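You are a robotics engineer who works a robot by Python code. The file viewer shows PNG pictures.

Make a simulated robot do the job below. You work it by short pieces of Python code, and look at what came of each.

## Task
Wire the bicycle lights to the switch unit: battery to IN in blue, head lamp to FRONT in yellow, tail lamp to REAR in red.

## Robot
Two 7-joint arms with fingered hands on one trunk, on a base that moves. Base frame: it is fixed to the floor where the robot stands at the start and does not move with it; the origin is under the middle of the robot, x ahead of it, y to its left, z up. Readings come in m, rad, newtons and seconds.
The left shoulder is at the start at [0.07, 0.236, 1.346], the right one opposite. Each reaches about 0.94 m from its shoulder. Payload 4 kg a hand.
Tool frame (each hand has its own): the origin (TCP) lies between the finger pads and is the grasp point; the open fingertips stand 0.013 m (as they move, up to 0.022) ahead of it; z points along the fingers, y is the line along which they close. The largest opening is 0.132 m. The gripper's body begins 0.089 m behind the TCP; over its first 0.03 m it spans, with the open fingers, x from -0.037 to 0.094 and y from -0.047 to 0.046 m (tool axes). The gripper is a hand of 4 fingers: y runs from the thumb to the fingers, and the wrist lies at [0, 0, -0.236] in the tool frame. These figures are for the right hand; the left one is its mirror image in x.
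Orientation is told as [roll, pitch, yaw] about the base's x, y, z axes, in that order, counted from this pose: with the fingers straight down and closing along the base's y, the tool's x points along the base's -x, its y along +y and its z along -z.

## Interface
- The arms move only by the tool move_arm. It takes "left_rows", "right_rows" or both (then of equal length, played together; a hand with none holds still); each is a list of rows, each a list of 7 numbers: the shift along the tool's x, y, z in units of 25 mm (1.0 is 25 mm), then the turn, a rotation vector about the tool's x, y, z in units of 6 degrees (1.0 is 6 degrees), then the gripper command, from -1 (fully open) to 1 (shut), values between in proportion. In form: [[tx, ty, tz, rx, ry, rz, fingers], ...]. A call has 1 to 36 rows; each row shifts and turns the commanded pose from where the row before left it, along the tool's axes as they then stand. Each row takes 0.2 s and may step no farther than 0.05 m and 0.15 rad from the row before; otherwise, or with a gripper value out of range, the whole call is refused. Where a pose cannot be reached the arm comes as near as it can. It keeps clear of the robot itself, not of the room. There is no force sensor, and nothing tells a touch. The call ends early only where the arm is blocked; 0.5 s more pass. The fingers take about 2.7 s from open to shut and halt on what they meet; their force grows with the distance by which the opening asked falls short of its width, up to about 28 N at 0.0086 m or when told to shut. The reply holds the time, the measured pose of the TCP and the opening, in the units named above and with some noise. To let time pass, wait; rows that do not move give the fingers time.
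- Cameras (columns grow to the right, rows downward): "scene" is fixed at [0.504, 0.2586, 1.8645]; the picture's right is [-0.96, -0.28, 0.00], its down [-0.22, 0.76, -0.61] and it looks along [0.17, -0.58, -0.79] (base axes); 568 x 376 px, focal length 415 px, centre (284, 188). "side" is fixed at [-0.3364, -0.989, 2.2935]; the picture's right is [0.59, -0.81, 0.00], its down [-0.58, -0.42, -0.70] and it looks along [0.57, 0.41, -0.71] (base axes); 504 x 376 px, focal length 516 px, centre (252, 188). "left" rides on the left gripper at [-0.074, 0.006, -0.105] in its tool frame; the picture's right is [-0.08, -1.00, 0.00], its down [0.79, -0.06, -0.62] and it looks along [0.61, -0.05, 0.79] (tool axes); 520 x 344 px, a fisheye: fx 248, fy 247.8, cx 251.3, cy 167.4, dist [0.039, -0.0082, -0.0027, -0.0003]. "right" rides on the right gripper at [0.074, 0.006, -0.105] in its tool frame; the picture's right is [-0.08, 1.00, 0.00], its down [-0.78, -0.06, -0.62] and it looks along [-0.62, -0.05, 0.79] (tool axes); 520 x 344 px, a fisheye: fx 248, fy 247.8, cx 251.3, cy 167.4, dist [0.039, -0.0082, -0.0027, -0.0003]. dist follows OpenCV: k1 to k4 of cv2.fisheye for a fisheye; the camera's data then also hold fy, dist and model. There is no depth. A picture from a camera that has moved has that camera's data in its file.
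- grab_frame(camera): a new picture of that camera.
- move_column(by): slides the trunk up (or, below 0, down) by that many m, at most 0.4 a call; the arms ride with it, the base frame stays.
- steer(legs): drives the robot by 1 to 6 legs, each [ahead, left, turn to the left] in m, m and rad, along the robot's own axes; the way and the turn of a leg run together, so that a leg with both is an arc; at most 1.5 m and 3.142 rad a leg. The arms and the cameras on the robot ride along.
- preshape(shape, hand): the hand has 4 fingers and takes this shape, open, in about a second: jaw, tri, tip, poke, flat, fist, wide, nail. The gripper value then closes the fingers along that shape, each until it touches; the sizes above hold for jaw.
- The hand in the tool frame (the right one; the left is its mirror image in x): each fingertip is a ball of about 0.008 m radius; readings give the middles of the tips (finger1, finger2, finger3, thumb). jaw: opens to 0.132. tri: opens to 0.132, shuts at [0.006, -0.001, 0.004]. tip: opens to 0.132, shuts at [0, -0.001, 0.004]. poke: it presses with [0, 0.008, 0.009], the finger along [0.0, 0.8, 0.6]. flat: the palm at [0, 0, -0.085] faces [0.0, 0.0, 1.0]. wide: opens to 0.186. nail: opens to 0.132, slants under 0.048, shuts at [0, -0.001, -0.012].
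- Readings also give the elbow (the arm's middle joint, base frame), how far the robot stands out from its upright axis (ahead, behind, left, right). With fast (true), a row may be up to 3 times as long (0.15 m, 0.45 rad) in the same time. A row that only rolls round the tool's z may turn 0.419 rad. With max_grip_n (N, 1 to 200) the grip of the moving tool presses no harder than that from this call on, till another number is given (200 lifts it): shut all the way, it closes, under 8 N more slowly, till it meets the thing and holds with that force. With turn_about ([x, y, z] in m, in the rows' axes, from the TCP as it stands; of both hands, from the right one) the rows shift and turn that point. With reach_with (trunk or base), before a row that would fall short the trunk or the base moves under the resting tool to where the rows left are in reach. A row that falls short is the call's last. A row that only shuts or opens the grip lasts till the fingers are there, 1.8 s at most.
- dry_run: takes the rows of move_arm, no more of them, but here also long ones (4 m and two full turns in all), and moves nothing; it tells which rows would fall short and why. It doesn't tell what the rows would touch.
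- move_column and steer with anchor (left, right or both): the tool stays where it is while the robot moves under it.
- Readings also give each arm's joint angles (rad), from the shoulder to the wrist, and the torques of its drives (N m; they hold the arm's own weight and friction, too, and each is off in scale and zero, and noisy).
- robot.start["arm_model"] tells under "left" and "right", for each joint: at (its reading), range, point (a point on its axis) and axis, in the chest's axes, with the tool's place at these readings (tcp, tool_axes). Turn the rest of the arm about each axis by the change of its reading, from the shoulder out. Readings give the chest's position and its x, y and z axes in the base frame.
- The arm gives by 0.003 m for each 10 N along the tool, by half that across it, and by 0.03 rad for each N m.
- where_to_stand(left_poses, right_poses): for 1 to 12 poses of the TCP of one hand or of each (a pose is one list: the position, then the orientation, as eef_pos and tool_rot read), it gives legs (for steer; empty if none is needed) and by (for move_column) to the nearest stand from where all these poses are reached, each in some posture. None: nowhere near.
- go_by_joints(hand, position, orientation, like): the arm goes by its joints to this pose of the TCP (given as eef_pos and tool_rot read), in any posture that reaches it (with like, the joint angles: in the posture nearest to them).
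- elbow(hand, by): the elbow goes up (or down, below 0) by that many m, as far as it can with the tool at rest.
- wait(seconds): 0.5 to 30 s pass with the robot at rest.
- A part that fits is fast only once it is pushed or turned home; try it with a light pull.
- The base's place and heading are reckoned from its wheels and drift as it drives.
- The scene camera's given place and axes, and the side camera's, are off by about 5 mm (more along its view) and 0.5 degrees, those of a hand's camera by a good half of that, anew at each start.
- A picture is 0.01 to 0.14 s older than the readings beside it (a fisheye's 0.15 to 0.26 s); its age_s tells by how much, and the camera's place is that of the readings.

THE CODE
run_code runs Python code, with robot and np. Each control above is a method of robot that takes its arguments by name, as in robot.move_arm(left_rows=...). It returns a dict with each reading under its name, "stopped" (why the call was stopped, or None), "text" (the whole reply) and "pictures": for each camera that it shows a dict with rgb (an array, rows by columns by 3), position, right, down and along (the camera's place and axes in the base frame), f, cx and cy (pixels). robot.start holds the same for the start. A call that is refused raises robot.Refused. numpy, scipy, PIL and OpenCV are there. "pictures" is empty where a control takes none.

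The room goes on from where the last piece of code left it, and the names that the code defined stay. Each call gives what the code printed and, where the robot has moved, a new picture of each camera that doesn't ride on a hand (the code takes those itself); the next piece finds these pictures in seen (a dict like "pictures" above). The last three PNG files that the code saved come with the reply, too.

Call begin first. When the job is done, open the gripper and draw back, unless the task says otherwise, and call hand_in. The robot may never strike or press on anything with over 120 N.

Request:
begin()

```text
The code runs in /workdir/runs/start0.
clock: 0.0
left_eef_pos: [0.4078, 0.0495, 1.2676]
left_tool_rot: [0.003, 0.002, 0.0]
left_finger_gap: 0.1316
left_shape: jaw
left_fingertips: [[-0.0232, 0.0739, 0.0053], [0.0002, 0.0747, 0.0047], [0.0227, 0.0739, 0.0053], [-0.0003, -0.0757, 0.004]]
left_joint angles: [2.365, 0.367, -1.733, 1.981, -1.386, 0.726, -1.518]
left_joint torques: [14.07, 2.24, 8.47, -7.32, -0.06, -0.1, -0.15]
left_elbow: [0.3087, 0.3298, 1.5831]
right_eef_pos: [0.361, -0.3245, 1.2406]
right_tool_rot: [0.002, 0.001, 0.001]
right_finger_gap: 0.1318
right_shape: jaw
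right_fingertips: [[0.0228, 0.0744, 0.0047], [0.0, 0.074, 0.0049], [-0.0225, 0.0738, 0.0048], [0.0001, -0.0755, 0.0028]]
right_joint angles: [-0.009, 2.342, 0.375, 2.325, -1.159, 0.749, 1.075]
right_joint torques: [11.16, 7.66, 6.88, -4.53, 0.05, 0.01, 0.08]
right_elbow: [0.1009, -0.477, 1.595]
trunk travel left (down, up): [-0.825, 0.115]
robot x, y, heading: [0.0039, 0.0035, 0.003]
stands out: [0.508, 0.288, 0.393, 0.56]
chest position: [0.0038, -0.0008, 1.3454]
chest axes: [[1.0, 0.0, -0.0025], [0.0, 1.0, 0.0009], [0.0025, -0.0009, 1.0]]
at 0 s; pictures: scene, side
```

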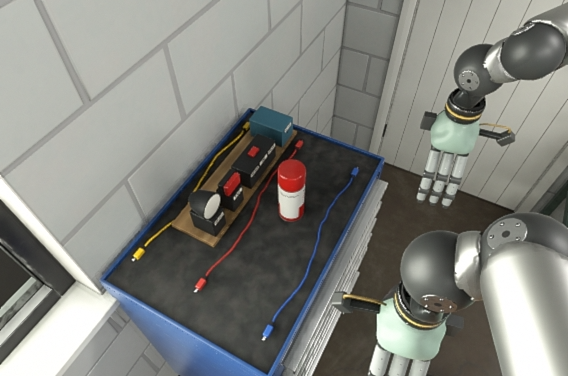

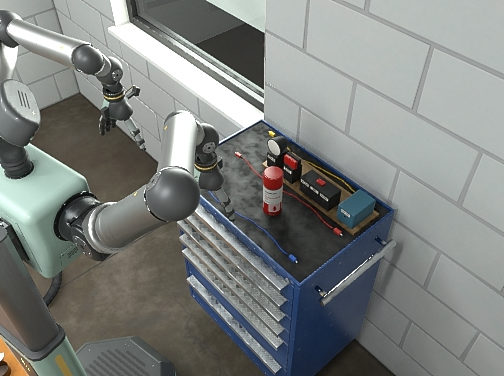

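```python
from PIL import Image
import cv2, json
print(robot.start.keys())
print({k:v for k,v in robot.start.items() if k not in ('pictures','text')})
def save(img,name,scale=1,crop=None):
    a=np.asarray(img)
    if crop is not None:
        x0,y0,x1,y1=crop; a=a[y0:y1,x0:x1]
    if scale!=1: a=cv2.resize(a,None,fx=scale,fy=scale,interpolation=cv2.INTER_CUBIC)
    Image.fromarray(a).save(name)
P=robot.start['pictures']
for k,v in P.items(): print(k,{a:b for a,b in v.items() if a!='rgb'})
save(P['scene']['rgb'],'a.png',4,(90,90,400,376))
save(P['side']['rgb'],'b.png',5,(190,110,410,310))
```

```text
dict_keys(['stopped', 'text', 'clock', 'left_eef_pos', 'left_tool_rot', 'left_finger_gap', 'left_shape', 'left_fingertips', 'left_joint angles', 'left_joint torques', 'left_elbow', 'right_eef_pos', 'right_tool_rot', 'right_finger_gap', 'right_shape', 'right_fingertips', 'right_joint angles', 'right_joint torques', 'right_elbow', 'trunk travel left (down, up)', 'robot x, y, heading', 'stands out', 'chest position', 'chest axes', 'pictures', 'arm_model'])
{'stopped': None, 'clock': 0.0, 'left_eef_pos': [0.4078, 0.0495, 1.2676], 'left_tool_rot': [0.003, 0.002, 0.0], 'left_finger_gap': 0.1316, 'left_shape': 'jaw', 'left_fingertips': [[-0.0232, 0.0739, 0.0053], [0.0002, 0.0747, 0.0047], [0.0227, 0.0739, 0.0053], [-0.0003, -0.0757, 0.004]], 'left_joint angles': [2.365, 0.367, -1.733, 1.981, -1.386, 0.726, -1.518], 'left_joint torques': [14.07, 2.24, 8.47, -7.32, -0.06, -0.1, -0.15], 'left_elbow': [0.3087, 0.3298, 1.5831], 'right_eef_pos': [0.361, -0.3245, 1.2406], 'right_tool_rot': [0.002, 0.001, 0.001], 'right_finger_gap': 0.1318, 'right_shape': 'jaw', 'right_fingertips': [[0.0228, 0.0744, 0.0047], [0.0, 0.074, 0.0049], [-0.0225, 0.0738, 0.0048], [0.0001, -0.0755, 0.0028]], 'right_joint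 angles': [-0.009, 2.342, 0.375, 2.325, -1.159, 0.749, 1.075], 'right_joint torques': [11.16, 7.66, 6.88, -4.53, 0.05, 0.01, 0.08], 'right_elbow': [0.1009, -0.477, 1.595], 'trunk travel left (down, up)': [-0.825, 0.115], 'robot x, y, heading': [0.0039, 0.0035, 0.003], 'stands out': [0.508, 0.288, 0.393, 0.56], 'chest position': [0.0038, -0.0008, 1.3454], 'chest axes': [[1.0, 0.0, -0.0025], [0.0, 1.0, 0.0009], [0.0025, -0.0009, 1.0]], 'arm_model': {'left': {'at': [2.36422, 0.36704, -1.73259, 1.98165, -1.38509, 0.72693, -1.51844], 'range': [[-1.15192, 2.96706], [-0.40143, 2.56563], [-2.56563, 2.56563], [0.03491, 2.51327], [-1.46608, 1.46608], [-2.00713, 2.00713], [-3.00197, 3.00197]], 'point': [[0.0666, 0.1635, 0.0003], [0.0666, 0.2368, 0.0002], [0.1347, 0.2742, 0.0697], [0.3049, 0.3327, 0.2362], [0.3483, 0.0547, 0.2189], [0.4006, 0.052, 0.1604], [0.4009, 0.0519, 0.1054]], 'axis': [[0.0, -1.0, 0.0009], [-0.7145, 0.0007, 0.6996], [-0.653, -0.3595, -0.6666], [0.6648, 0.1496, -0.7319], [-0.7436, 0.0383, -0.6675], [0.052, 0.9986, -0.0007], [-0.0039, 0.0009, 1.0]], 'slides': [False, False, False, False, False, False, False], 'tcp': [0.4016, 0.0517, -0.0759], 'tool_axes': [[-1.0, -0.0003, -0.0039], [-0.0003, 1.0, -0.0009], [0.0039, -0.0009, -1.0]]}, 'right': {'at': [-0.0096, 2.34241, 0.37437, 2.3246, -1.15855, 0.74875, 1.07565], 'range': [[-1.15192, 2.96706], [-0.40143, 2.56563], [-2.56563, 2.56563], [0.03491, 2.51327], [-1.46608, 1.46608], [-2.00713, 2.00713], [-3.00197, 3.00197]], 'point': [[0.0666, -0.161, 0.0006], [0.0666, -0.2342, 0.0007], [0.0671, -0.3089, 0.0734], [0.0976, -0.475, 0.2511], [0.3073, -0.2964, 0.1909], [0.3546, -0.3219, 0.1336], [0.3548, -0.3219, 0.0786]], 'axis': [[0.0, -1.0, 0.0009], [-1.0, 0.0, 0.007], [0.0049, -0.7161, 0.6979], [-0.361, 0.6496, 0.6691],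 [0.6418, -0.3475, 0.6836], [0.4752, 0.8799, 0.0011], [0.0041, -0.001, -1.0]], 'slides': [False, False, False, False, False, False, False], 'tcp': [0.3555, -0.3221, -0.1027], 'tool_axes': [[-1.0, 0.0001, -0.0041], [0.0001, 1.0, -0.001], [0.0041, -0.001, -1.0]]}}}
scene {'position': array([0.504 , 0.2586, 1.8645]), 'right': array([-0.9594, -0.2822,  0.    ]), 'down': array([-0.2243,  0.7625, -0.6069]), 'along': array([ 0.1713, -0.5823, -0.7948]), 'f': 415.0, 'cx': 284.0, 'cy': 188.0, 'age_s': 0.083}
right {'position': array([ 0.2868, -0.3189,  1.3445]), 'right': array([0.0772, 0.997 , 0.002 ]), 'down': array([ 0.7855, -0.0621,  0.6157]), 'along': array([ 0.614, -0.046, -0.788]), 'f': 248.0, 'cx': 251.3, 'cy': 167.4, 'fy': 247.8, 'dist': array([ 0.039 , -0.0082, -0.0027, -0.0003]), 'model': 'fisheye', 'age_s': 0.193}
left {'position': array([0.4821, 0.0547, 1.3717]), 'right': array([ 0.0779, -0.997 ,  0.001 ]), 'down': array([-0.7846, -0.0608,  0.6169]), 'along': array([-0.615 , -0.0489, -0.787 ]), 'f': 248.0, 'cx': 251.3, 'cy': 167.4, 'fy': 247.8, 'dist': array([ 0.039 , -0.0082, -0.0027, -0.0003]), 'model': 'fisheye', 'age_s': 0.217}
side {'position': array([-0.3364, -0.989 ,  2.2935]), 'right': array([ 0.5892, -0.808 ,  0.    ]), 'down': array([-0.5773, -0.421 , -0.6997]), 'along': array([ 0.5653,  0.4123, -0.7145]), 'f': 516.5, 'cx': 252.0, 'cy': 188.0, 'age_s': 0.081}
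at 0 s; pictures: a.png, b.png
```

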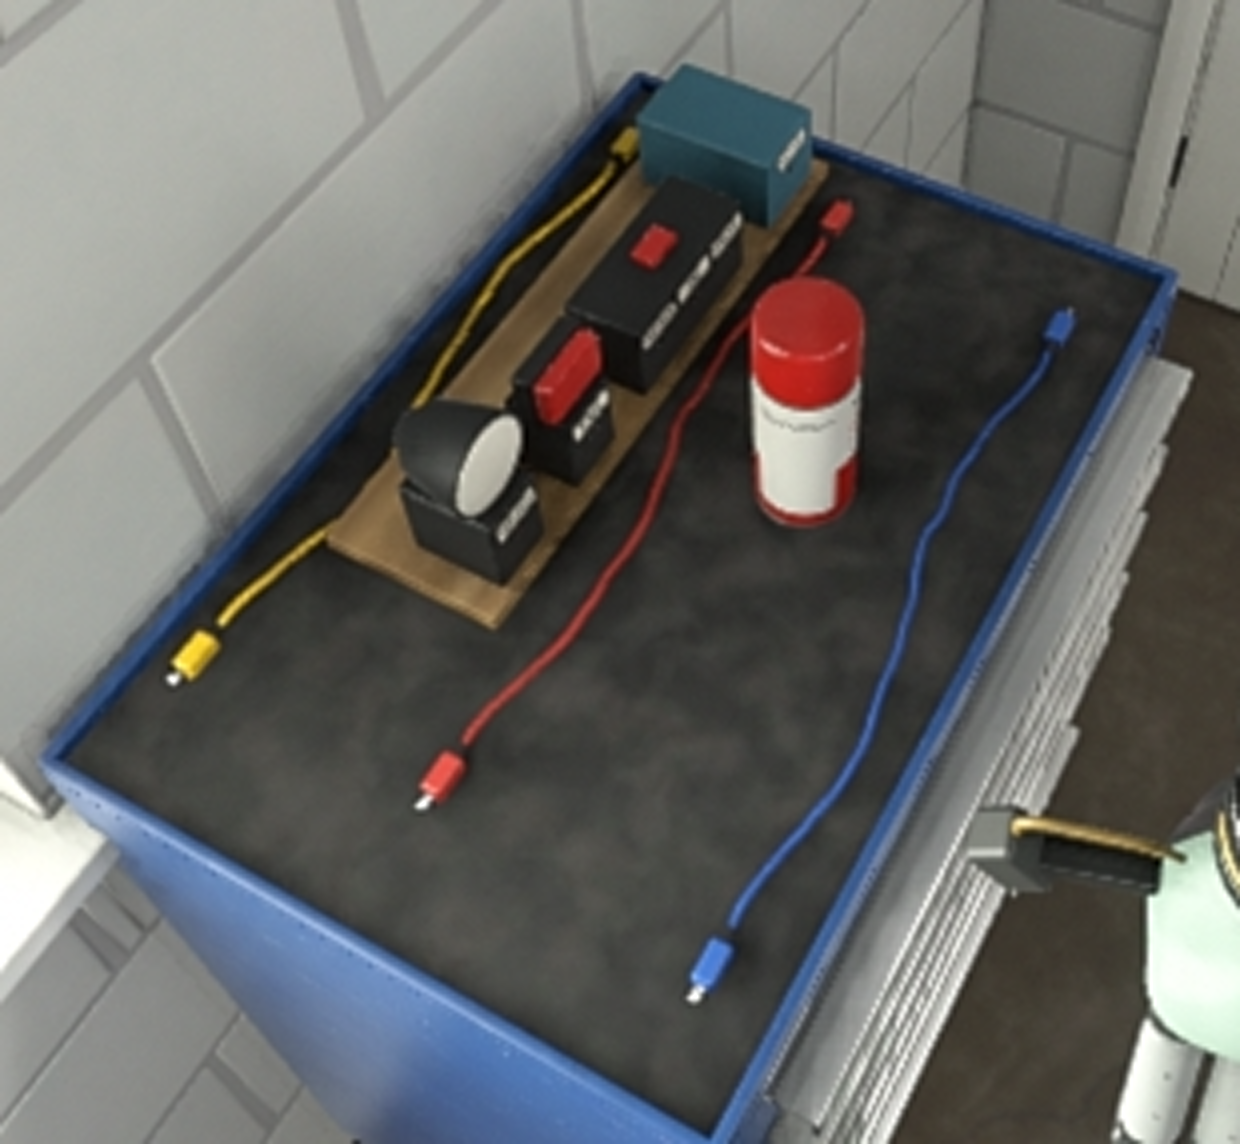

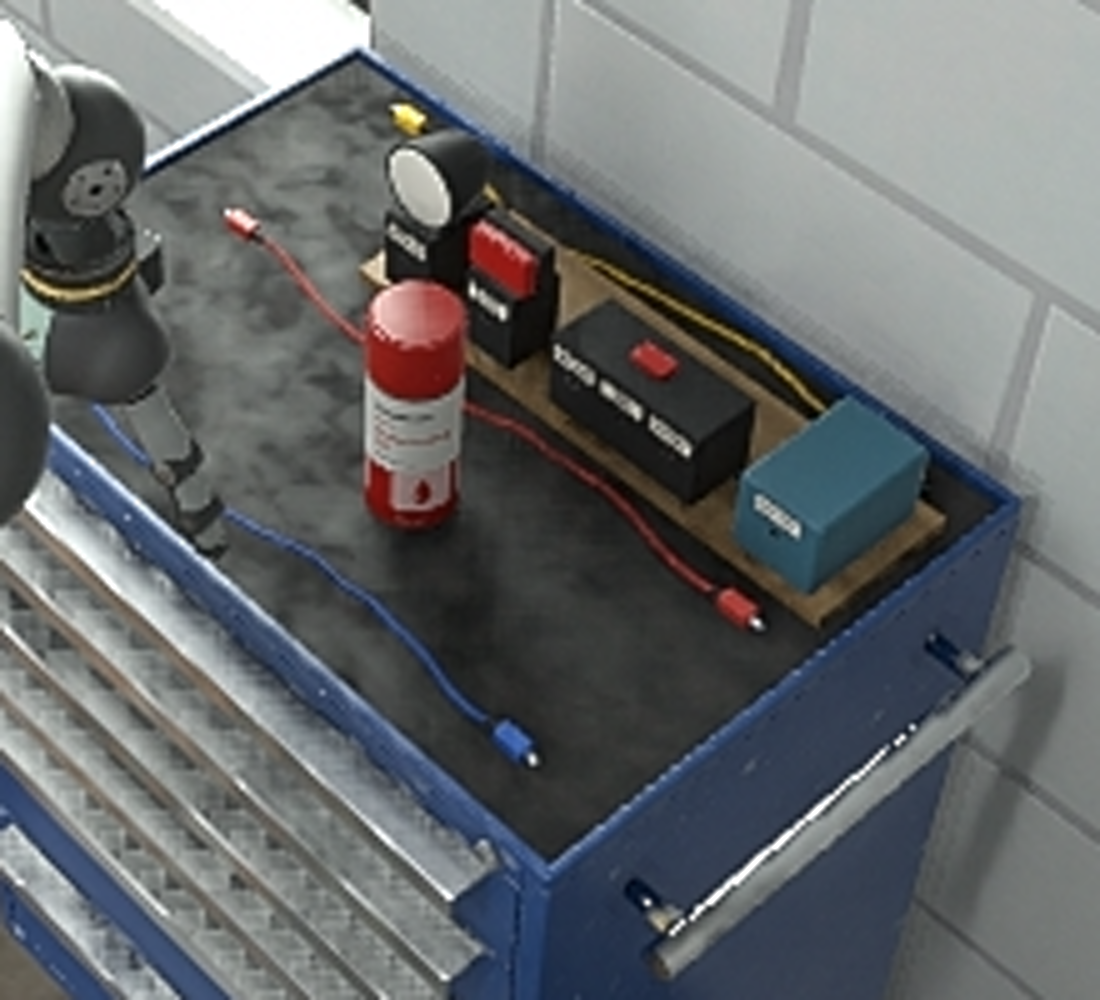

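```python
from scipy.spatial.transform import Rotation as Rot
np.set_printoptions(precision=4,suppress=True,linewidth=150)
def ray(c,u,v):
    if c.get('model')=='fisheye':
        K=np.array([[c['f'],0,c['cx']],[0,c['fy'],c['cy']],[0,0,1.]])
        xd=(u-c['cx'])/c['f']; yd=(v-c['cy'])/c['fy']; td=np.hypot(xd,yd); k=c['dist']; t=td
        for _ in range(20):
            f=t*(1+k[0]*t**2+k[1]*t**4+k[2]*t**6+k[3]*t**8)-td
            df=1+3*k[0]*t**2+5*k[1]*t**4+7*k[2]*t**6+9*k[3]*t**8
            t-=f/df
        s=np.sin(t)/td if td>1e-9 else 1
        d=np.array(c['right'])*xd*s+np.array(c['down'])*yd*s+np.array(c['along'])*np.cos(t)
    else:
        d=np.array(c['right'])*(u-c['cx'])/c['f']+np.array(c['down'])*(v-c['cy'])/c['f']+np.array(c['along'])
    return np.array(c['position']),d/np.linalg.norm(d)
def proj(c,p):
    p=np.asarray(p,float); q=p-np.array(c['position'])
    x=q@np.array(c['right']);y=q@np.array(c['down']);z=q@np.array(c['along'])
    if c.get('model')=='fisheye':
        r=np.hypot(x,y); t=np.arctan2(r,z);k=c['dist']
        td=t*(1+k[0]*t**2+k[1]*t**4+k[2]*t**6+k[3]*t**8); s=td/np.maximum(r,1e-12)
        return np.stack([c['cx']+c['f']*x*s,c['cy']+c['fy']*y*s],-1)
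    return np.stack([c['cx']+c['f']*x/z,c['cy']+c['f']*y/z],-1)
def tri(obs):
    A=np.zeros((3,3));b=np.zeros(3);R=[]
    for c,u,v in obs:
        o,d=ray(c,u,v);M=np.eye(3)-np.outer(d,d);A+=M;b+=M@o;R.append((o,M))
    p=np.linalg.solve(A,b)
    return p,np.array([np.linalg.norm(M@(p-o)) for o,M in R])
def onz(c,u,v,z):
    o,d=ray(c,u,v);return o+d*(z-o[2])/d[2]
sc=P['scene'];sd=P['side']
def A_(x,y):return (sc,90+(x+.5)/4-.5,90+(y+.5)/4-.5)
def B_(x,y):return (sd,190+(x+.5)/5-.5,110+(y+.5)/5-.5)
pts={'corner_far_left':((47,762),(358,50)),'corner_far_right':((640,75),(1018,497)),'corner_near_right':((1175,272),(548,877)),
'red L':((441,776),(241,223)),'red R':((837,217),(737,607)),'blue R':((1059,327),(513,741)),'yel L':((195,654),(408,118)),
'can top':((808,315),(416,313)),'switch':((654,246),(654,359)),'lamp':((490,464),(421,186)),'bat label':((792,150),(777,514)),
'board FR':((829,165),(820,612)),'head label':((517,514),(406,241)),'tail label':((590,416),(488,300)),'L1':((658,327),(574,365)),'L2':((694,280),(621,399)),'L3':((727,235),(670,435))}
for k,(a,b) in pts.items(): print(k,*tri([A_(*a),B_(*b)]))
save(P['left']['rgb'],'a.png',2);save(P['right']['rgb'],'b.png',2)
```

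```text
corner_far_left [ 1.0379 -0.0244  0.9704] [0.0101 0.0101]
corner_far_right [ 0.9001 -0.6777  0.9728] [0.0099 0.0099]
corner_near_right [ 0.4571 -0.5828  0.9729] [0.0037 0.0037]
red L [ 0.8101 -0.078   0.9764] [0.008 0.008]
red R [ 0.7063 -0.5699  0.972 ] [0.0065 0.0065]
blue R [ 0.5286 -0.51    0.9727] [0.0051 0.0051]
yel L [ 0.9864 -0.1101  0.9751] [0.0095 0.0095]
can top [ 0.6649 -0.3353  1.1408] [0.0064 0.0064]
switch [ 0.8008 -0.4403  1.0491] [0.0082 0.0082]
lamp [ 0.8274 -0.2282  1.0769] [0.0088 0.0088]
bat label [ 0.7422 -0.5708  1.0309] [0.0075 0.0075]
board FR [ 0.7272 -0.6174  0.9774] [0.0091 0.0091]
head label [ 0.815  -0.2255  1.0325] [0.0082 0.0082]
tail label [ 0.7987 -0.3072  1.0318] [0.0083 0.0083]
L1 [ 0.7819 -0.3898  1.0293] [0.008 0.008]
L2 [ 0.7714 -0.4339  1.0311] [0.008 0.008]
L3 [ 0.7619 -0.4784  1.0316] [0.0075 0.0075]
at 0 s; pictures: a.png, b.png
```

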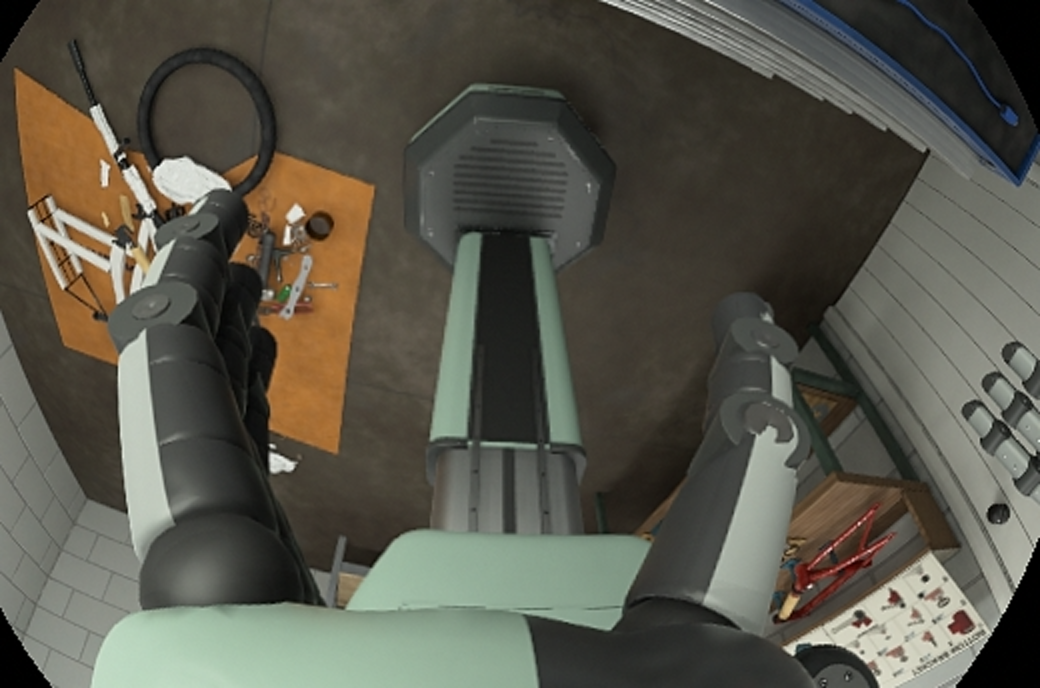

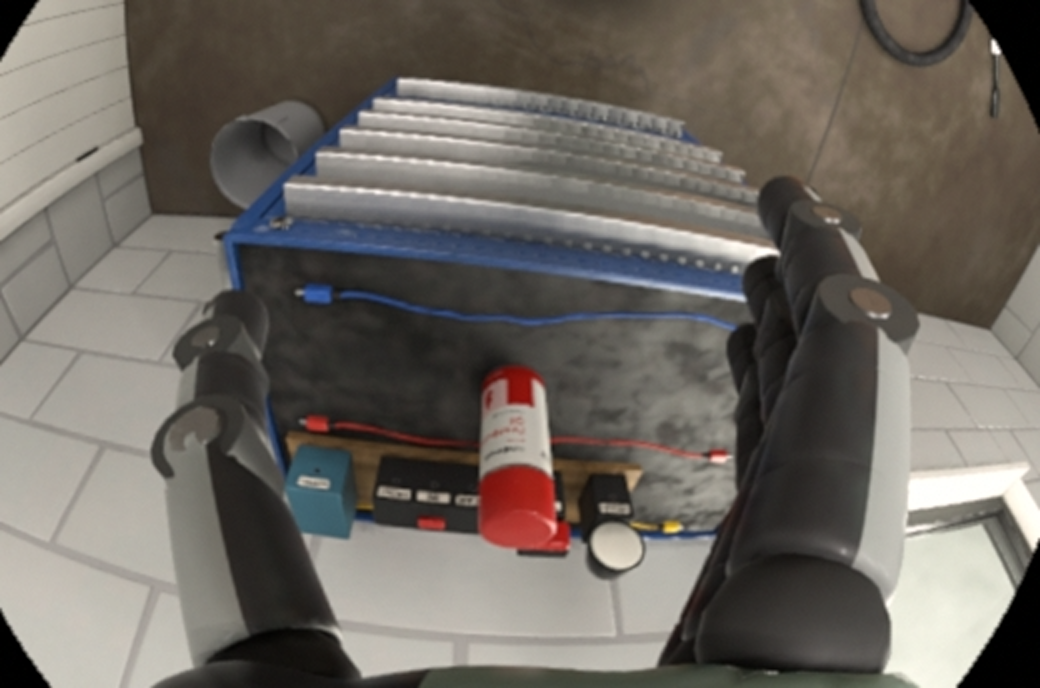

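```python
R0=np.diag([-1.,1,-1])
def rpy2R(r): return Rot.from_euler('xyz',r).as_matrix()@R0
def R2rpy(R): return Rot.from_matrix(R@R0).as_euler('xyz')
S={'r':robot.start}
def upd(r):
    if 'right_eef_pos' in r: S['r']=r
    if r.get('stopped'): print('STOPPED:',r['stopped'])
    return r
def pose(h): r=S['r']; return np.array(r[h+'_eef_pos']),rpy2R(r[h+'_tool_rot'])
r=upd(robot.steer(legs=[[0.165,-0.16,-0.212]]))
print(r['text'])
r=robot.grab_frame(camera='right'); print(r.keys()); print(r['text'])
save(r['pictures']['right']['rgb'][::-1,::-1],'a.png',2.5)
```

```text
clock: 2.4
left_eef_pos: [0.5561, -0.2184, 1.268]
left_tool_rot: [0.004, 0.003, -0.211]
left_finger_gap: 0.1316
left_shape: jaw
left_fingertips: [[-0.0232, 0.0739, 0.0053], [0.0002, 0.0747, 0.0047], [0.0227, 0.0739, 0.0053], [-0.0003, -0.0757, 0.004]]
left_joint angles: [2.365, 0.367, -1.733, 1.981, -1.386, 0.728, -1.52]
left_joint torques: [14.48, 2.2, 8.99, -6.66, -0.11, -0.01, -0.02]
left_elbow: [0.5207, 0.0793, 1.5814]
right_eef_pos: [0.4346, -0.5736, 1.2399]
right_tool_rot: [0.004, 0.003, -0.211]
right_finger_gap: 0.1318
right_shape: jaw
right_fingertips: [[0.0228, 0.0744, 0.0047], [0.0, 0.074, 0.0049], [-0.0225, 0.0738, 0.0048], [0.0001, -0.0755, 0.0028]]
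right_joint angles: [-0.01, 2.342, 0.375, 2.325, -1.159, 0.75, 1.077]
right_joint torques: [11.78, 7.67, 7.08, -4.31, 0.04, 0.06, 0.05]
right_elbow: [0.1441, -0.6671, 1.5941]
trunk travel left (down, up): [-0.825, 0.115]
robot x, y, heading: [0.1459, -0.1806, -0.212]
stands out: [0.51, 0.288, 0.391, 0.562]
chest position: [0.1509, -0.1837, 1.3451]
chest axes: [[0.978, -0.2086, -0.0035], [0.2086, 0.978, 0.002], [0.003, -0.0027, 1.0]]
dict_keys(['stopped', 'text', 'taken', 'pictures'])
taken
at 2 s; pictures: scene, side, a.png
```

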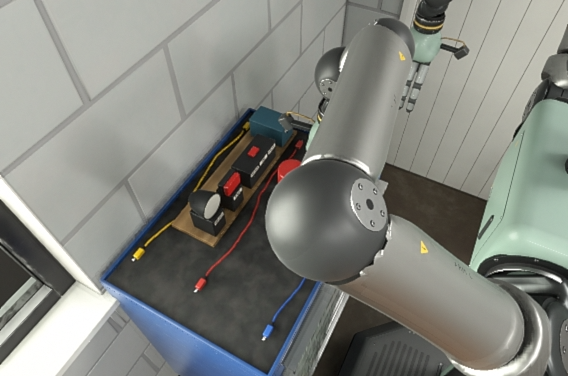

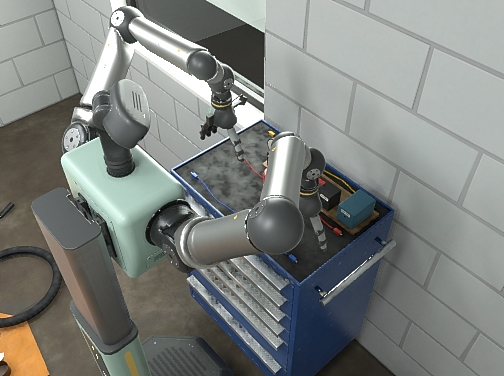

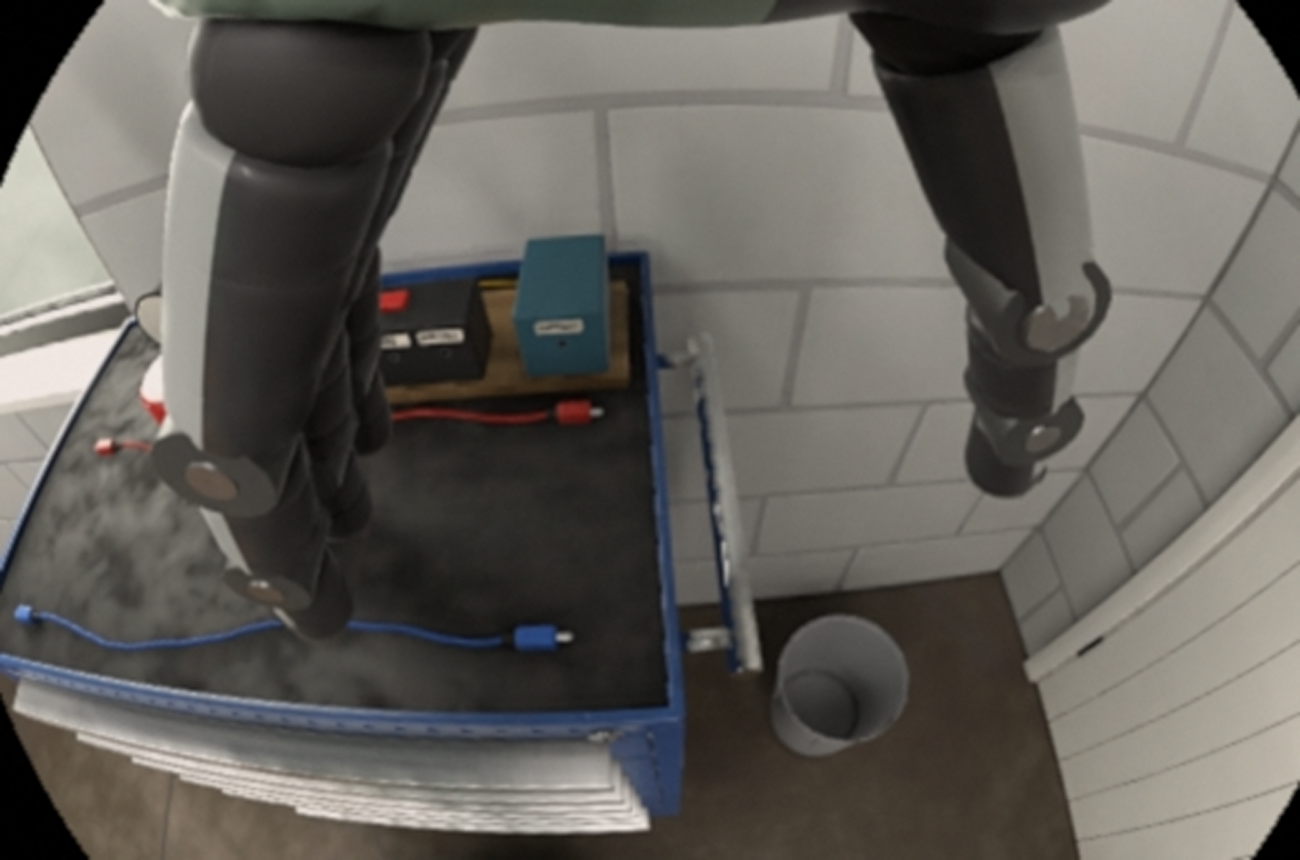

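```python
TH=-0.212
RC=Rot.from_euler('z',TH).as_matrix()   # cabinet -> base
def W(p): return RC@np.asarray(p,float)
def C(p): return np.asarray(p,float)@RC
def ori(yaw=0,pitch=0,roll=0):
    # degrees, cabinet frame. pitch>0: fingers point ahead (hand leans back toward its own -u), roll about u
    return Rot.from_euler('z',yaw,degrees=True).as_matrix()@Rot.from_euler('y',-pitch,degrees=True).as_matrix()@Rot.from_euler('x',roll,degrees=True).as_matrix()@R0
def cpose(h):
    p,R=pose(h); return C(p),RC.T@R
def ypr(R):
    e=Rot.from_matrix(R@R0).as_euler('xyz',degrees=True); return np.array([e[2],-e[1],e[0]])
G={'left':-1.,'right':-1.}
def mkrows(p0,Ra,way,g,ds=0.025,da=0.1):
    rows=[];p=p0.copy();R=Ra.copy()
    for (p1,R1) in way:
        p1=np.asarray(p1,float)
        w=Rot.from_matrix(R.T@R1).as_rotvec()
        n=max(1,int(np.ceil(np.linalg.norm(p1-p)/ds-1e-9)),int(np.ceil(np.linalg.norm(w)/da-1e-9)))
        dp=(p1-p)/n
        for i in range(n):
            t=R.T@dp
            rows.append([*(t/0.025),*(w/n/np.radians(6)),g])
            p=p+dp;R=R@Rot.from_rotvec(w/n).as_matrix()
    return [[float(x) for x in r] for r in rows]
def show(h):
    p,R=cpose(h);r=S['r'];print(h,'p',p,'ypr',ypr(R).round(1),'gap',r[h+'_finger_gap'],'q',r[h+'_joint angles'],'elb',C(r[h+'_elbow']).round(3))
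def path(h,way,g=None,ds=0.025,da=0.1,quiet=False,**kw):
    if g is not None:G[h]=g
    p,R=cpose(h)
    rows=mkrows(p,R,way,G[h],ds,da)
    for i in range(0,len(rows),36):
        r=upd(robot.move_arm(**{h+'_rows':rows[i:i+36]},**kw))
        if r.get('stopped'):break
    p,R=cpose(h);e=p-np.asarray(way[-1][0]);ea=np.degrees(Rot.from_matrix(R.T@way[-1][1]).magnitude())
    if not quiet or np.linalg.norm(e)>0.003 or r.get('stopped'):
        show(h);print('   err mm',(e*1000).round(1),'deg',round(ea,2))
    return r
def mv(h,p=None,R=None,**kw):
    p0,Ra=cpose(h)
    return path(h,[(p0 if p is None else np.asarray(p,float),Ra if R is None else R)],**kw)
def dry(h,way,start=None):
    p,R=cpose(h)
    rows=mkrows(p,R,way,G[h],0.3,0.6)
    r=robot.dry_run(**{h+'_rows':rows});print(r['text']);return r
def toC(c):
    c=dict(c)
    for k in('position','right','down','along'):c[k]=C(c[k])
    return c
IM={}
def grab(cam,name=None):
    c=toC(robot.grab_frame(camera=cam)['pictures'][cam])
    c['cam']=cam
    c['poses']={h:cpose(h) for h in('left','right')}
    if name:IM[name]=c
    return c
def view(c,fn,scale=2.5,crop=None,flip=False,gamma=1,marks=None,grid=0):
    a=c['rgb']
    if gamma!=1:a=(255*(a/255.)**gamma).astype(np.uint8)
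    x0,y0,x1,y1=crop if crop is not None else (0,0,a.shape[1],a.shape[0])
    x0=max(0,int(x0));y0=max(0,int(y0));x1=min(a.shape[1],int(x1));y1=min(a.shape[0],int(y1))
    a=cv2.resize(a[y0:y1,x0:x1],None,fx=scale,fy=scale,interpolation=cv2.INTER_CUBIC)
    if flip:a=a[::-1,::-1]
    a=np.ascontiguousarray(a);H,Wd=a.shape[:2]
    def T(u,v):
        x=(u-x0+.5)*scale-.5;y=(v-y0+.5)*scale-.5
        return (Wd-1-x,H-1-y) if flip else (x,y)
    if marks is not None:
        for m in marks:
            x,y=T(*proj(c,m));cv2.drawMarker(a,(int(round(x)),int(round(y))),(0,255,0),cv2.MARKER_CROSS,9,1)
    Image.fromarray(a).save(fn)
    def inv(x,y):
        if flip:x=Wd-1-x;y=H-1-y
        return (c,x0+(x+.5)/scale-.5,y0+(y+.5)/scale-.5)
    return inv
show('left');show('right')
dry('left',[((0.55,0.2,1.27),ori())])
dry('right',[((0.66,-0.37,1.24),ori()),((0.70,-0.37,1.09),ori(0,20))])
```

```text
left p [ 0.5896 -0.0965  1.268 ] ypr [ 0.1 -0.2  0.2] gap 0.1316 q [2.365, 0.367, -1.733, 1.981, -1.386, 0.728, -1.52] elb [0.492 0.187 1.581]
right p [ 0.5456 -0.4693  1.2399] ypr [ 0.1 -0.2  0.2] gap 0.1318 q [-0.01, 2.342, 0.375, 2.325, -1.159, 0.75, 1.077] elb [ 0.281 -0.622  1.594]
left hand would fall short: row 1 (row 1: joint 1, 5 at its end (1 is at the shoulder); short by 0.025 m and 0.0 rad; another posture of the arm reaches the last pose; with reach_with the robot looks for a place from which the rows are in reach)
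left fingertips at the last pose, as now bent (base frame): [[0.616, 0.15, 1.264], [0.594, 0.155, 1.264], [0.571, 0.16, 1.264], [0.562, 0.009, 1.265]]
every row is in reach
right fingertips at the last pose, as now bent (base frame): [[0.6, -0.43, 1.078], [0.621, -0.435, 1.086], [0.642, -0.439, 1.094], [0.589, -0.58, 1.087]]
at 2 s; pictures: scene, side
```

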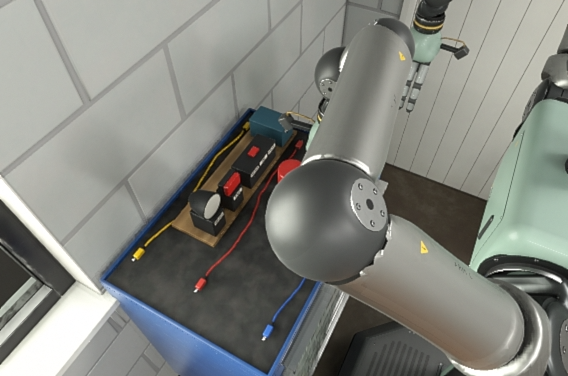

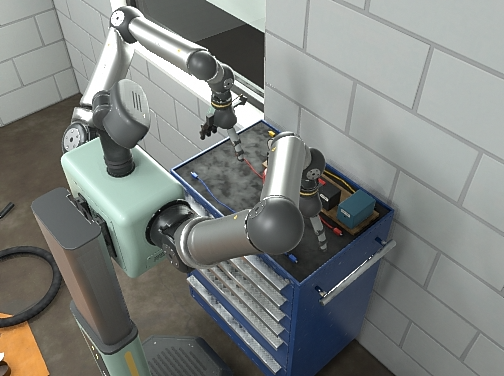

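```python
mv('left',(0.62,0.1,1.25),ori())
path('right',[((0.66,-0.37,1.24),ori())])
c=grab('right','r1');view(c,'a.png',2.5,flip=True)
path('right',[((0.72,-0.37,1.07),ori(0,10))])
c=grab('right','r2');view(c,'b.png',2.5,flip=True,gamma=0.7)
```

```text
left p [0.6183 0.1047 1.2461] ypr [ 0.1 -0.1  0.1] gap 0.1316 q [2.599, 0.757, -2.197, 2.077, -1.379, 0.679, -1.988] elb [0.404 0.31  1.568]
   err mm [-1.7  4.7 -3.9] deg 0.17
right p [ 0.6611 -0.3713  1.2396] ypr [ 0.1 -0.1  0. ] gap 0.1318 q [-0.531, 2.548, 0.792, 1.957, -1.189, 0.717, 1.168] elb [ 0.421 -0.556  1.593]
   err mm [ 1.1 -1.3 -0.4] deg 0.16
right p [ 0.7178 -0.3694  1.0683] ypr [-0.2 10.1 -0.3] gap 0.1318 q [-0.949, 2.489, 0.819, 1.99, -1.014, 0.138, 1.246] elb [ 0.499 -0.572  1.495]
   err mm [-2.2  0.6 -1.7] deg 0.37
at 10 s; pictures: scene, side, a.png, b.png
```

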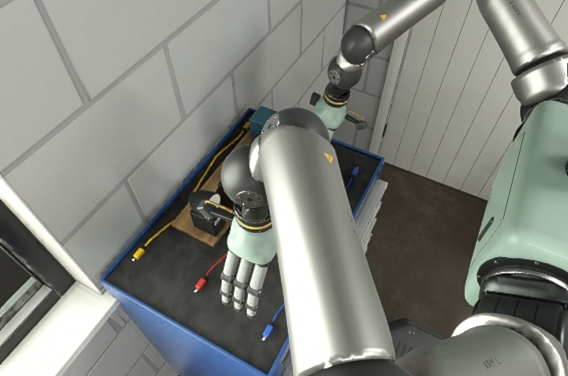

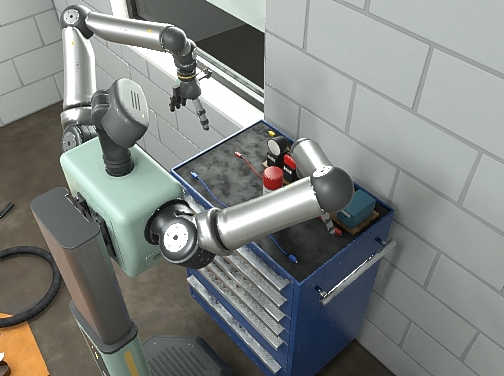

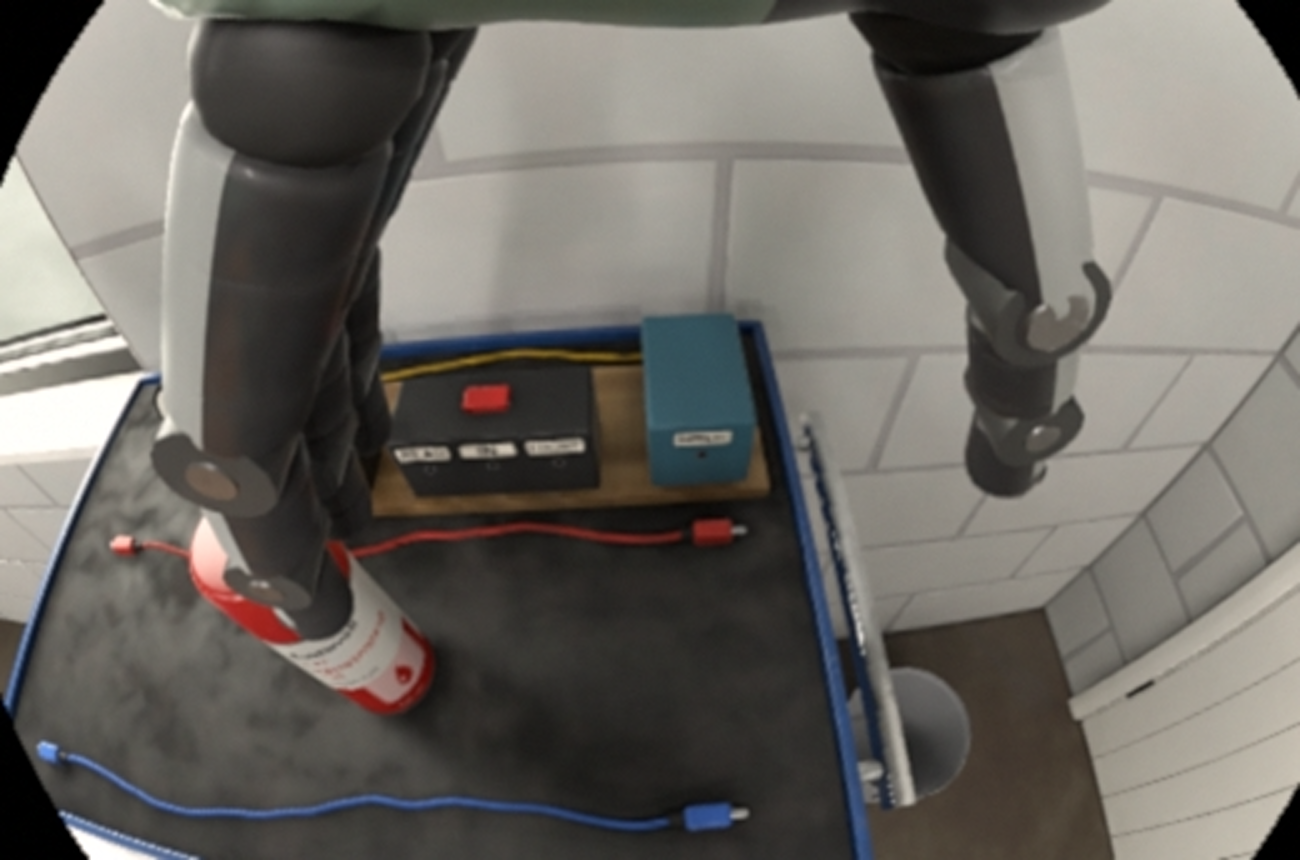

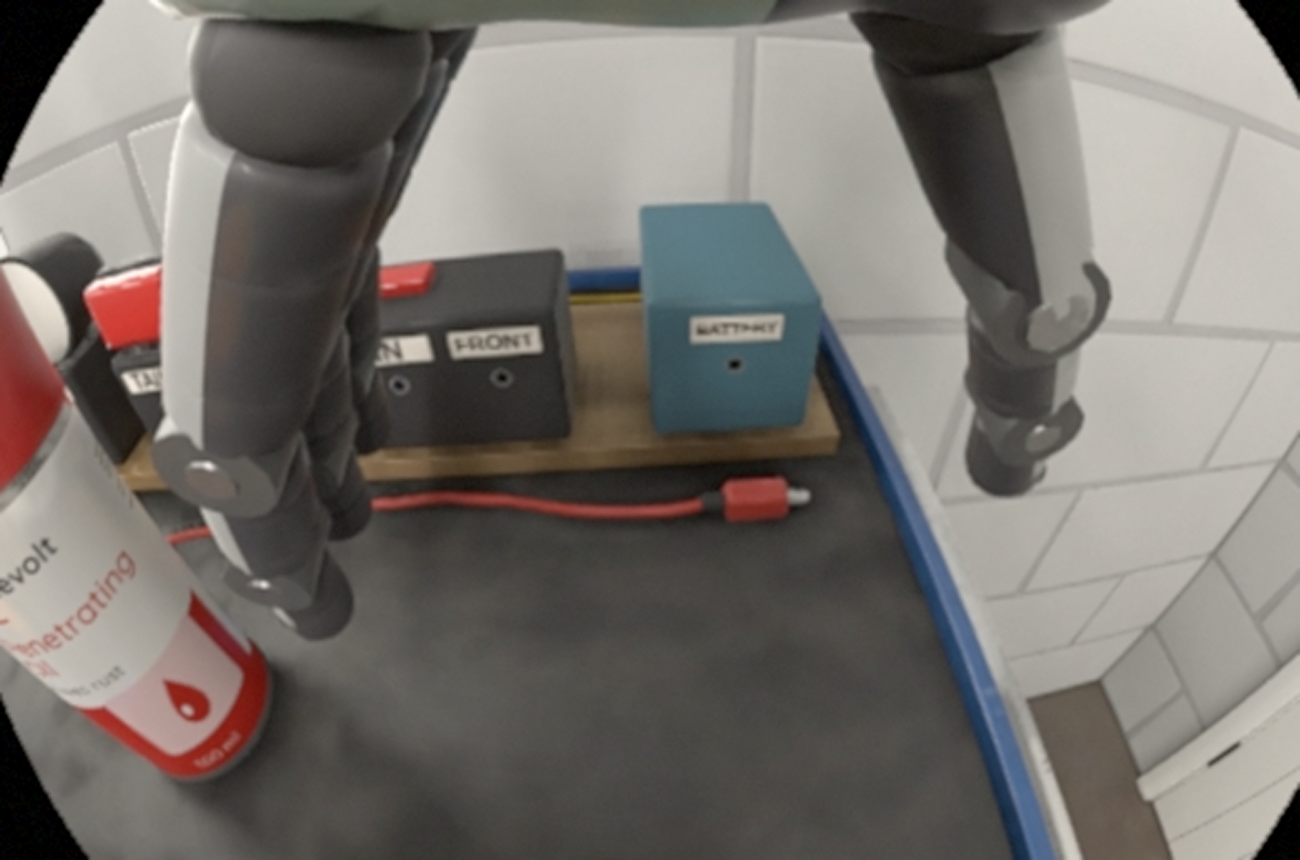

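```python
for i in range(5):
    upd(robot.wait(seconds=0.5));p,R=cpose('right');c=grab('right');print(p,ypr(R),c['position'],R.T@(c['position']-p), R.T@c['along'])
mv('right',(0.72,-0.37,1.10),ori(0,0))
r=upd(robot.preshape(shape='nail',hand='right'));print(r['right_fingertips'],r['right_finger_gap'])
for g in(-0.5,0,0.3,0.5,0.6,0.7,0.8,1):
    r=upd(robot.move_arm(right_rows=[[0,0,0,0,0,0,g]]));print(g,r['right_fingertips'],r['right_finger_gap'],cpose('right')[0])
    if g==0.5: c=grab('right');view(c,'a.png',2.5,flip=True,gamma=0.7)
G['right']=1
c=grab('right');view(c,'b.png',2.5,flip=True,gamma=0.7)
```

```text
[ 0.717  -0.3693  1.0695] [-0.1719 10.0841 -0.2865] [ 0.6257 -0.3634  1.1596] [ 0.0741  0.0051 -0.1047] [-0.6131 -0.0461  0.7887]
[ 0.7169 -0.3693  1.0695] [-0.1719 10.0841 -0.2865] [ 0.6257 -0.3635  1.1596] [ 0.074   0.0051 -0.1047] [-0.6131 -0.0462  0.7887]
[ 0.7168 -0.3694  1.0695] [-0.1719 10.0841 -0.2865] [ 0.6256 -0.3634  1.1596] [ 0.074   0.0051 -0.1047] [-0.613  -0.0462  0.7887]
[ 0.7169 -0.3693  1.0695] [-0.1719 10.0841 -0.2865] [ 0.6256 -0.3634  1.1596] [ 0.0741  0.0051 -0.1047] [-0.613  -0.0462  0.7887]
[ 0.7169 -0.3693  1.0695] [-0.1719 10.0841 -0.2865] [ 0.6256 -0.3634  1.1596] [ 0.0741  0.0051 -0.1047] [-0.613  -0.0462  0.7887]
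right p [ 0.723  -0.3728  1.1022] ypr [-0.1 -0.   0.1] gap 0.1318 q [-0.932, 2.553, 0.846, 1.801, -1.122, 0.428, 1.122] elb [ 0.504 -0.554  1.509]
   err mm [ 3.  -2.8  2.2] deg 0.16
[[0.023, 0.1019, -0.0109], [0.0, 0.074, 0.0049], [-0.0225, 0.1009, -0.0106], [0.0002, -0.076, 0.0033]] 0.1319
-0.5 [[0.0231, 0.1028, -0.0134], [0.0004, 0.0568, 0.0049], [-0.0226, 0.1039, -0.0132], [0.0002, -0.0587, 0.0041]] 0.0966 [ 0.7229 -0.373   1.1018]
0 [[0.0234, 0.1023, -0.0113], [-0.0007, 0.0321, -0.0001], [-0.0222, 0.1019, -0.0105], [0.0004, -0.039, 0.0021]] 0.0671 [ 0.7229 -0.373   1.1018]
0.3 [[0.0227, 0.0989, -0.0092], [0.0006, 0.0311, -0.0106], [-0.0225, 0.0994, -0.0085], [-0.0007, -0.0327, -0.0117]] 0.048 [ 0.7229 -0.373   1.1018]
0.5 [[0.0227, 0.0989, -0.0092], [0.0001, 0.0239, -0.0101], [-0.0225, 0.0994, -0.0085], [0.0002, -0.0254, -0.0125]] 0.0322 [ 0.7229 -0.373   1.1018]
0.6 [[0.0228, 0.1, -0.0103], [0.0004, 0.018, -0.0114], [-0.0231, 0.0998, -0.0098], [-0.0001, -0.0227, -0.0131]] 0.0251 [ 0.7229 -0.373   1.1018]
0.7 [[0.023, 0.1023, -0.0119], [-0.0001, 0.0167, -0.0107], [-0.0227, 0.103, -0.012], [-0.0006, -0.0199, -0.0117]] 0.0185 [ 0.7229 -0.373   1.1018]
0.8 [[0.0232, 0.1002, -0.0103], [-0.0003, 0.012, -0.0107], [-0.0227, 0.1004, -0.0101], [0.0, -0.016, -0.0132]] 0.0111 [ 0.7229 -0.373   1.1018]
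1 [[0.0232, 0.1002, -0.0103], [-0.0002, 0.005, -0.0112], [-0.0227, 0.1004, -0.0101], [-0.0008, -0.0076, -0.0132]] 0.0 [ 0.7229 -0.373   1.1018]
at 24 s; pictures: scene, side, a.png, b.png
```

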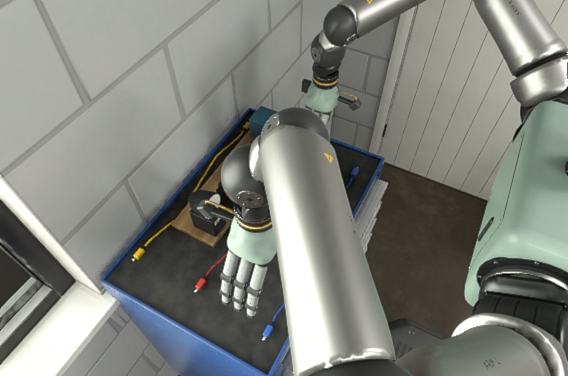

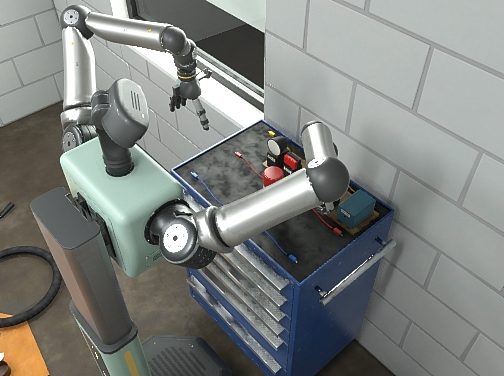

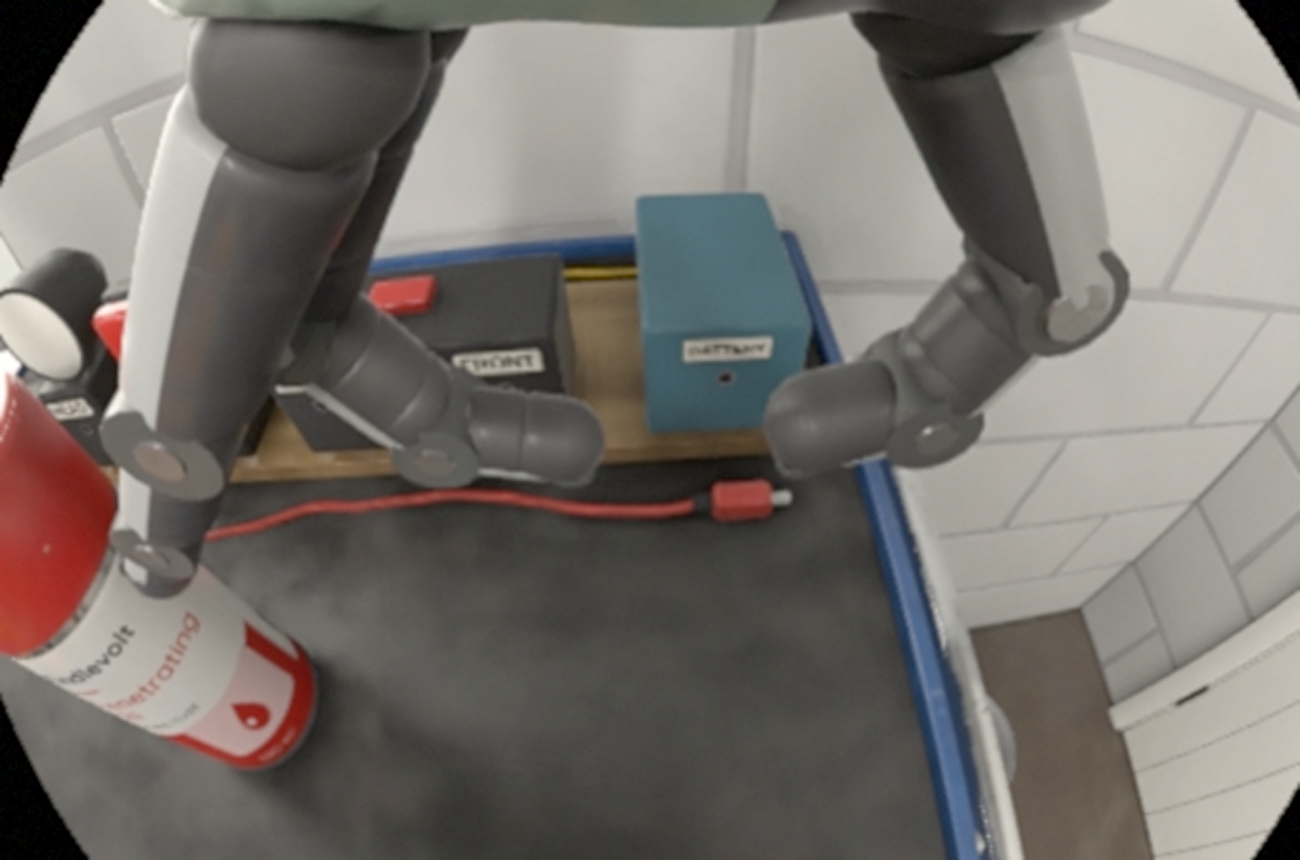

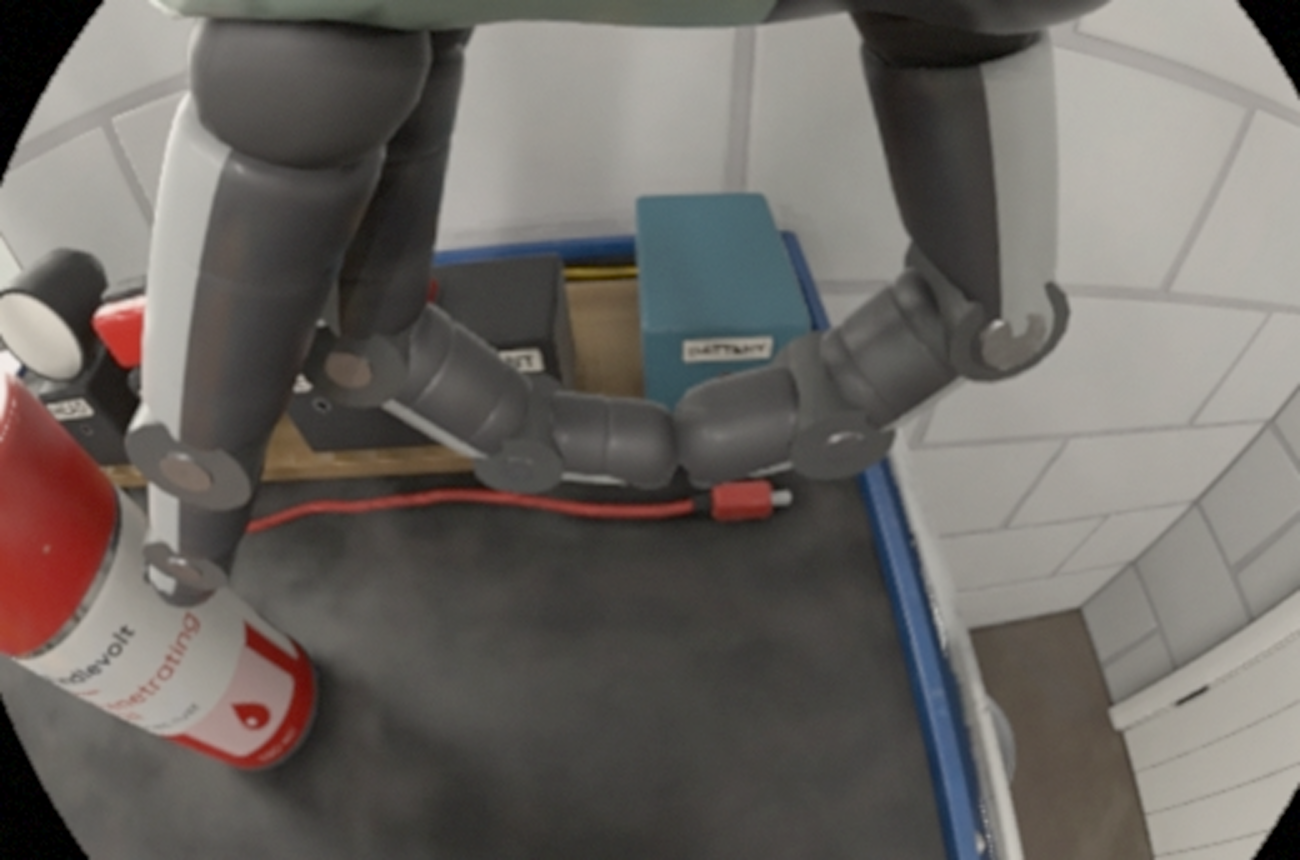

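```python
for sh,fn in(('tip','a.png'),('tri','b.png'),('jaw','c.png')):
    r=upd(robot.preshape(shape=sh,hand='right'));print(sh,r['right_fingertips'],r['right_finger_gap'])
    for g in(0.3,0.6,0.78):
        r=upd(robot.move_arm(right_rows=[[0,0,0,0,0,0,g]]));print(g,r['right_fingertips'],r['right_finger_gap'],cpose('right')[0])
    G['right']=0.78
    c=grab('right');view(c,fn,2.5,flip=True,gamma=0.7)
```

```text
tip [[0.0232, 0.0969, -0.0067], [0.0004, 0.0714, 0.0067], [-0.0226, 0.0973, -0.0072], [-0.0001, -0.0708, 0.0049]] 0.1311
0.3 [[0.023, 0.0989, -0.0091], [-0.0003, 0.0308, 0.0057], [-0.0227, 0.0991, -0.0089], [0.0, -0.0337, 0.0026]] 0.0465 [ 0.7229 -0.373   1.1018]
0.6 [[0.0227, 0.1005, -0.0101], [0.0001, 0.0191, 0.0051], [-0.023, 0.1012, -0.0099], [0.0, -0.0214, 0.0029]] 0.0254 [ 0.7229 -0.373   1.1018]
0.78 [[0.0227, 0.103, -0.013], [-0.0004, 0.0143, 0.0052], [-0.0232, 0.1025, -0.0129], [-0.0008, -0.0163, 0.0031]] 0.0146 [ 0.7229 -0.373   1.1018]
tri [[0.0228, 0.0748, 0.005], [0.0004, 0.0722, 0.0053], [-0.0232, 0.1025, -0.0129], [-0.0001, -0.0719, 0.0049]] 0.1311
0.3 [[0.0231, 0.0315, 0.0053], [-0.0006, 0.03, 0.0049], [-0.0227, 0.1011, -0.011], [-0.0002, -0.033, 0.0043]] 0.046 [ 0.7229 -0.373   1.1018]
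0.6 [[0.023, 0.0192, 0.0054], [-0.0002, 0.0191, 0.0051], [-0.0228, 0.0997, -0.0093], [-0.0003, -0.0212, 0.0033]] 0.0257 [ 0.7229 -0.373   1.1018]
0.78 [[0.023, 0.0109, 0.0034], [0.0001, 0.0111, 0.0041], [-0.0232, 0.1006, -0.0096], [0.0001, -0.011, 0.0009]] 0.0133 [ 0.7229 -0.373   1.1018]
jaw [[0.0234, 0.0696, 0.0059], [0.0001, 0.0712, 0.0065], [-0.0232, 0.0751, 0.0044], [-0.0001, -0.0693, 0.0063]] 0.1312
0.3 [[0.0225, 0.0268, 0.0048], [0.0001, 0.0276, 0.0042], [-0.0235, 0.0272, 0.0037], [-0.0001, -0.0284, 0.0021]] 0.0422 [ 0.7229 -0.373   1.1018]
0.6 [[0.0228, 0.0211, 0.0048], [-0.0006, 0.0209, 0.0045], [-0.0237, 0.0202, 0.0048], [0.0004, -0.0223, 0.0029]] 0.026 [ 0.7229 -0.373   1.1018]
0.78 [[0.0226, 0.0149, 0.0052], [0.0002, 0.0143, 0.0048], [-0.0229, 0.0144, 0.0051], [-0.0005, -0.0155, 0.0031]] 0.0147 [ 0.7229 -0.373   1.1018]
at 42 s; pictures: scene, side, a.png, b.png, c.png
```

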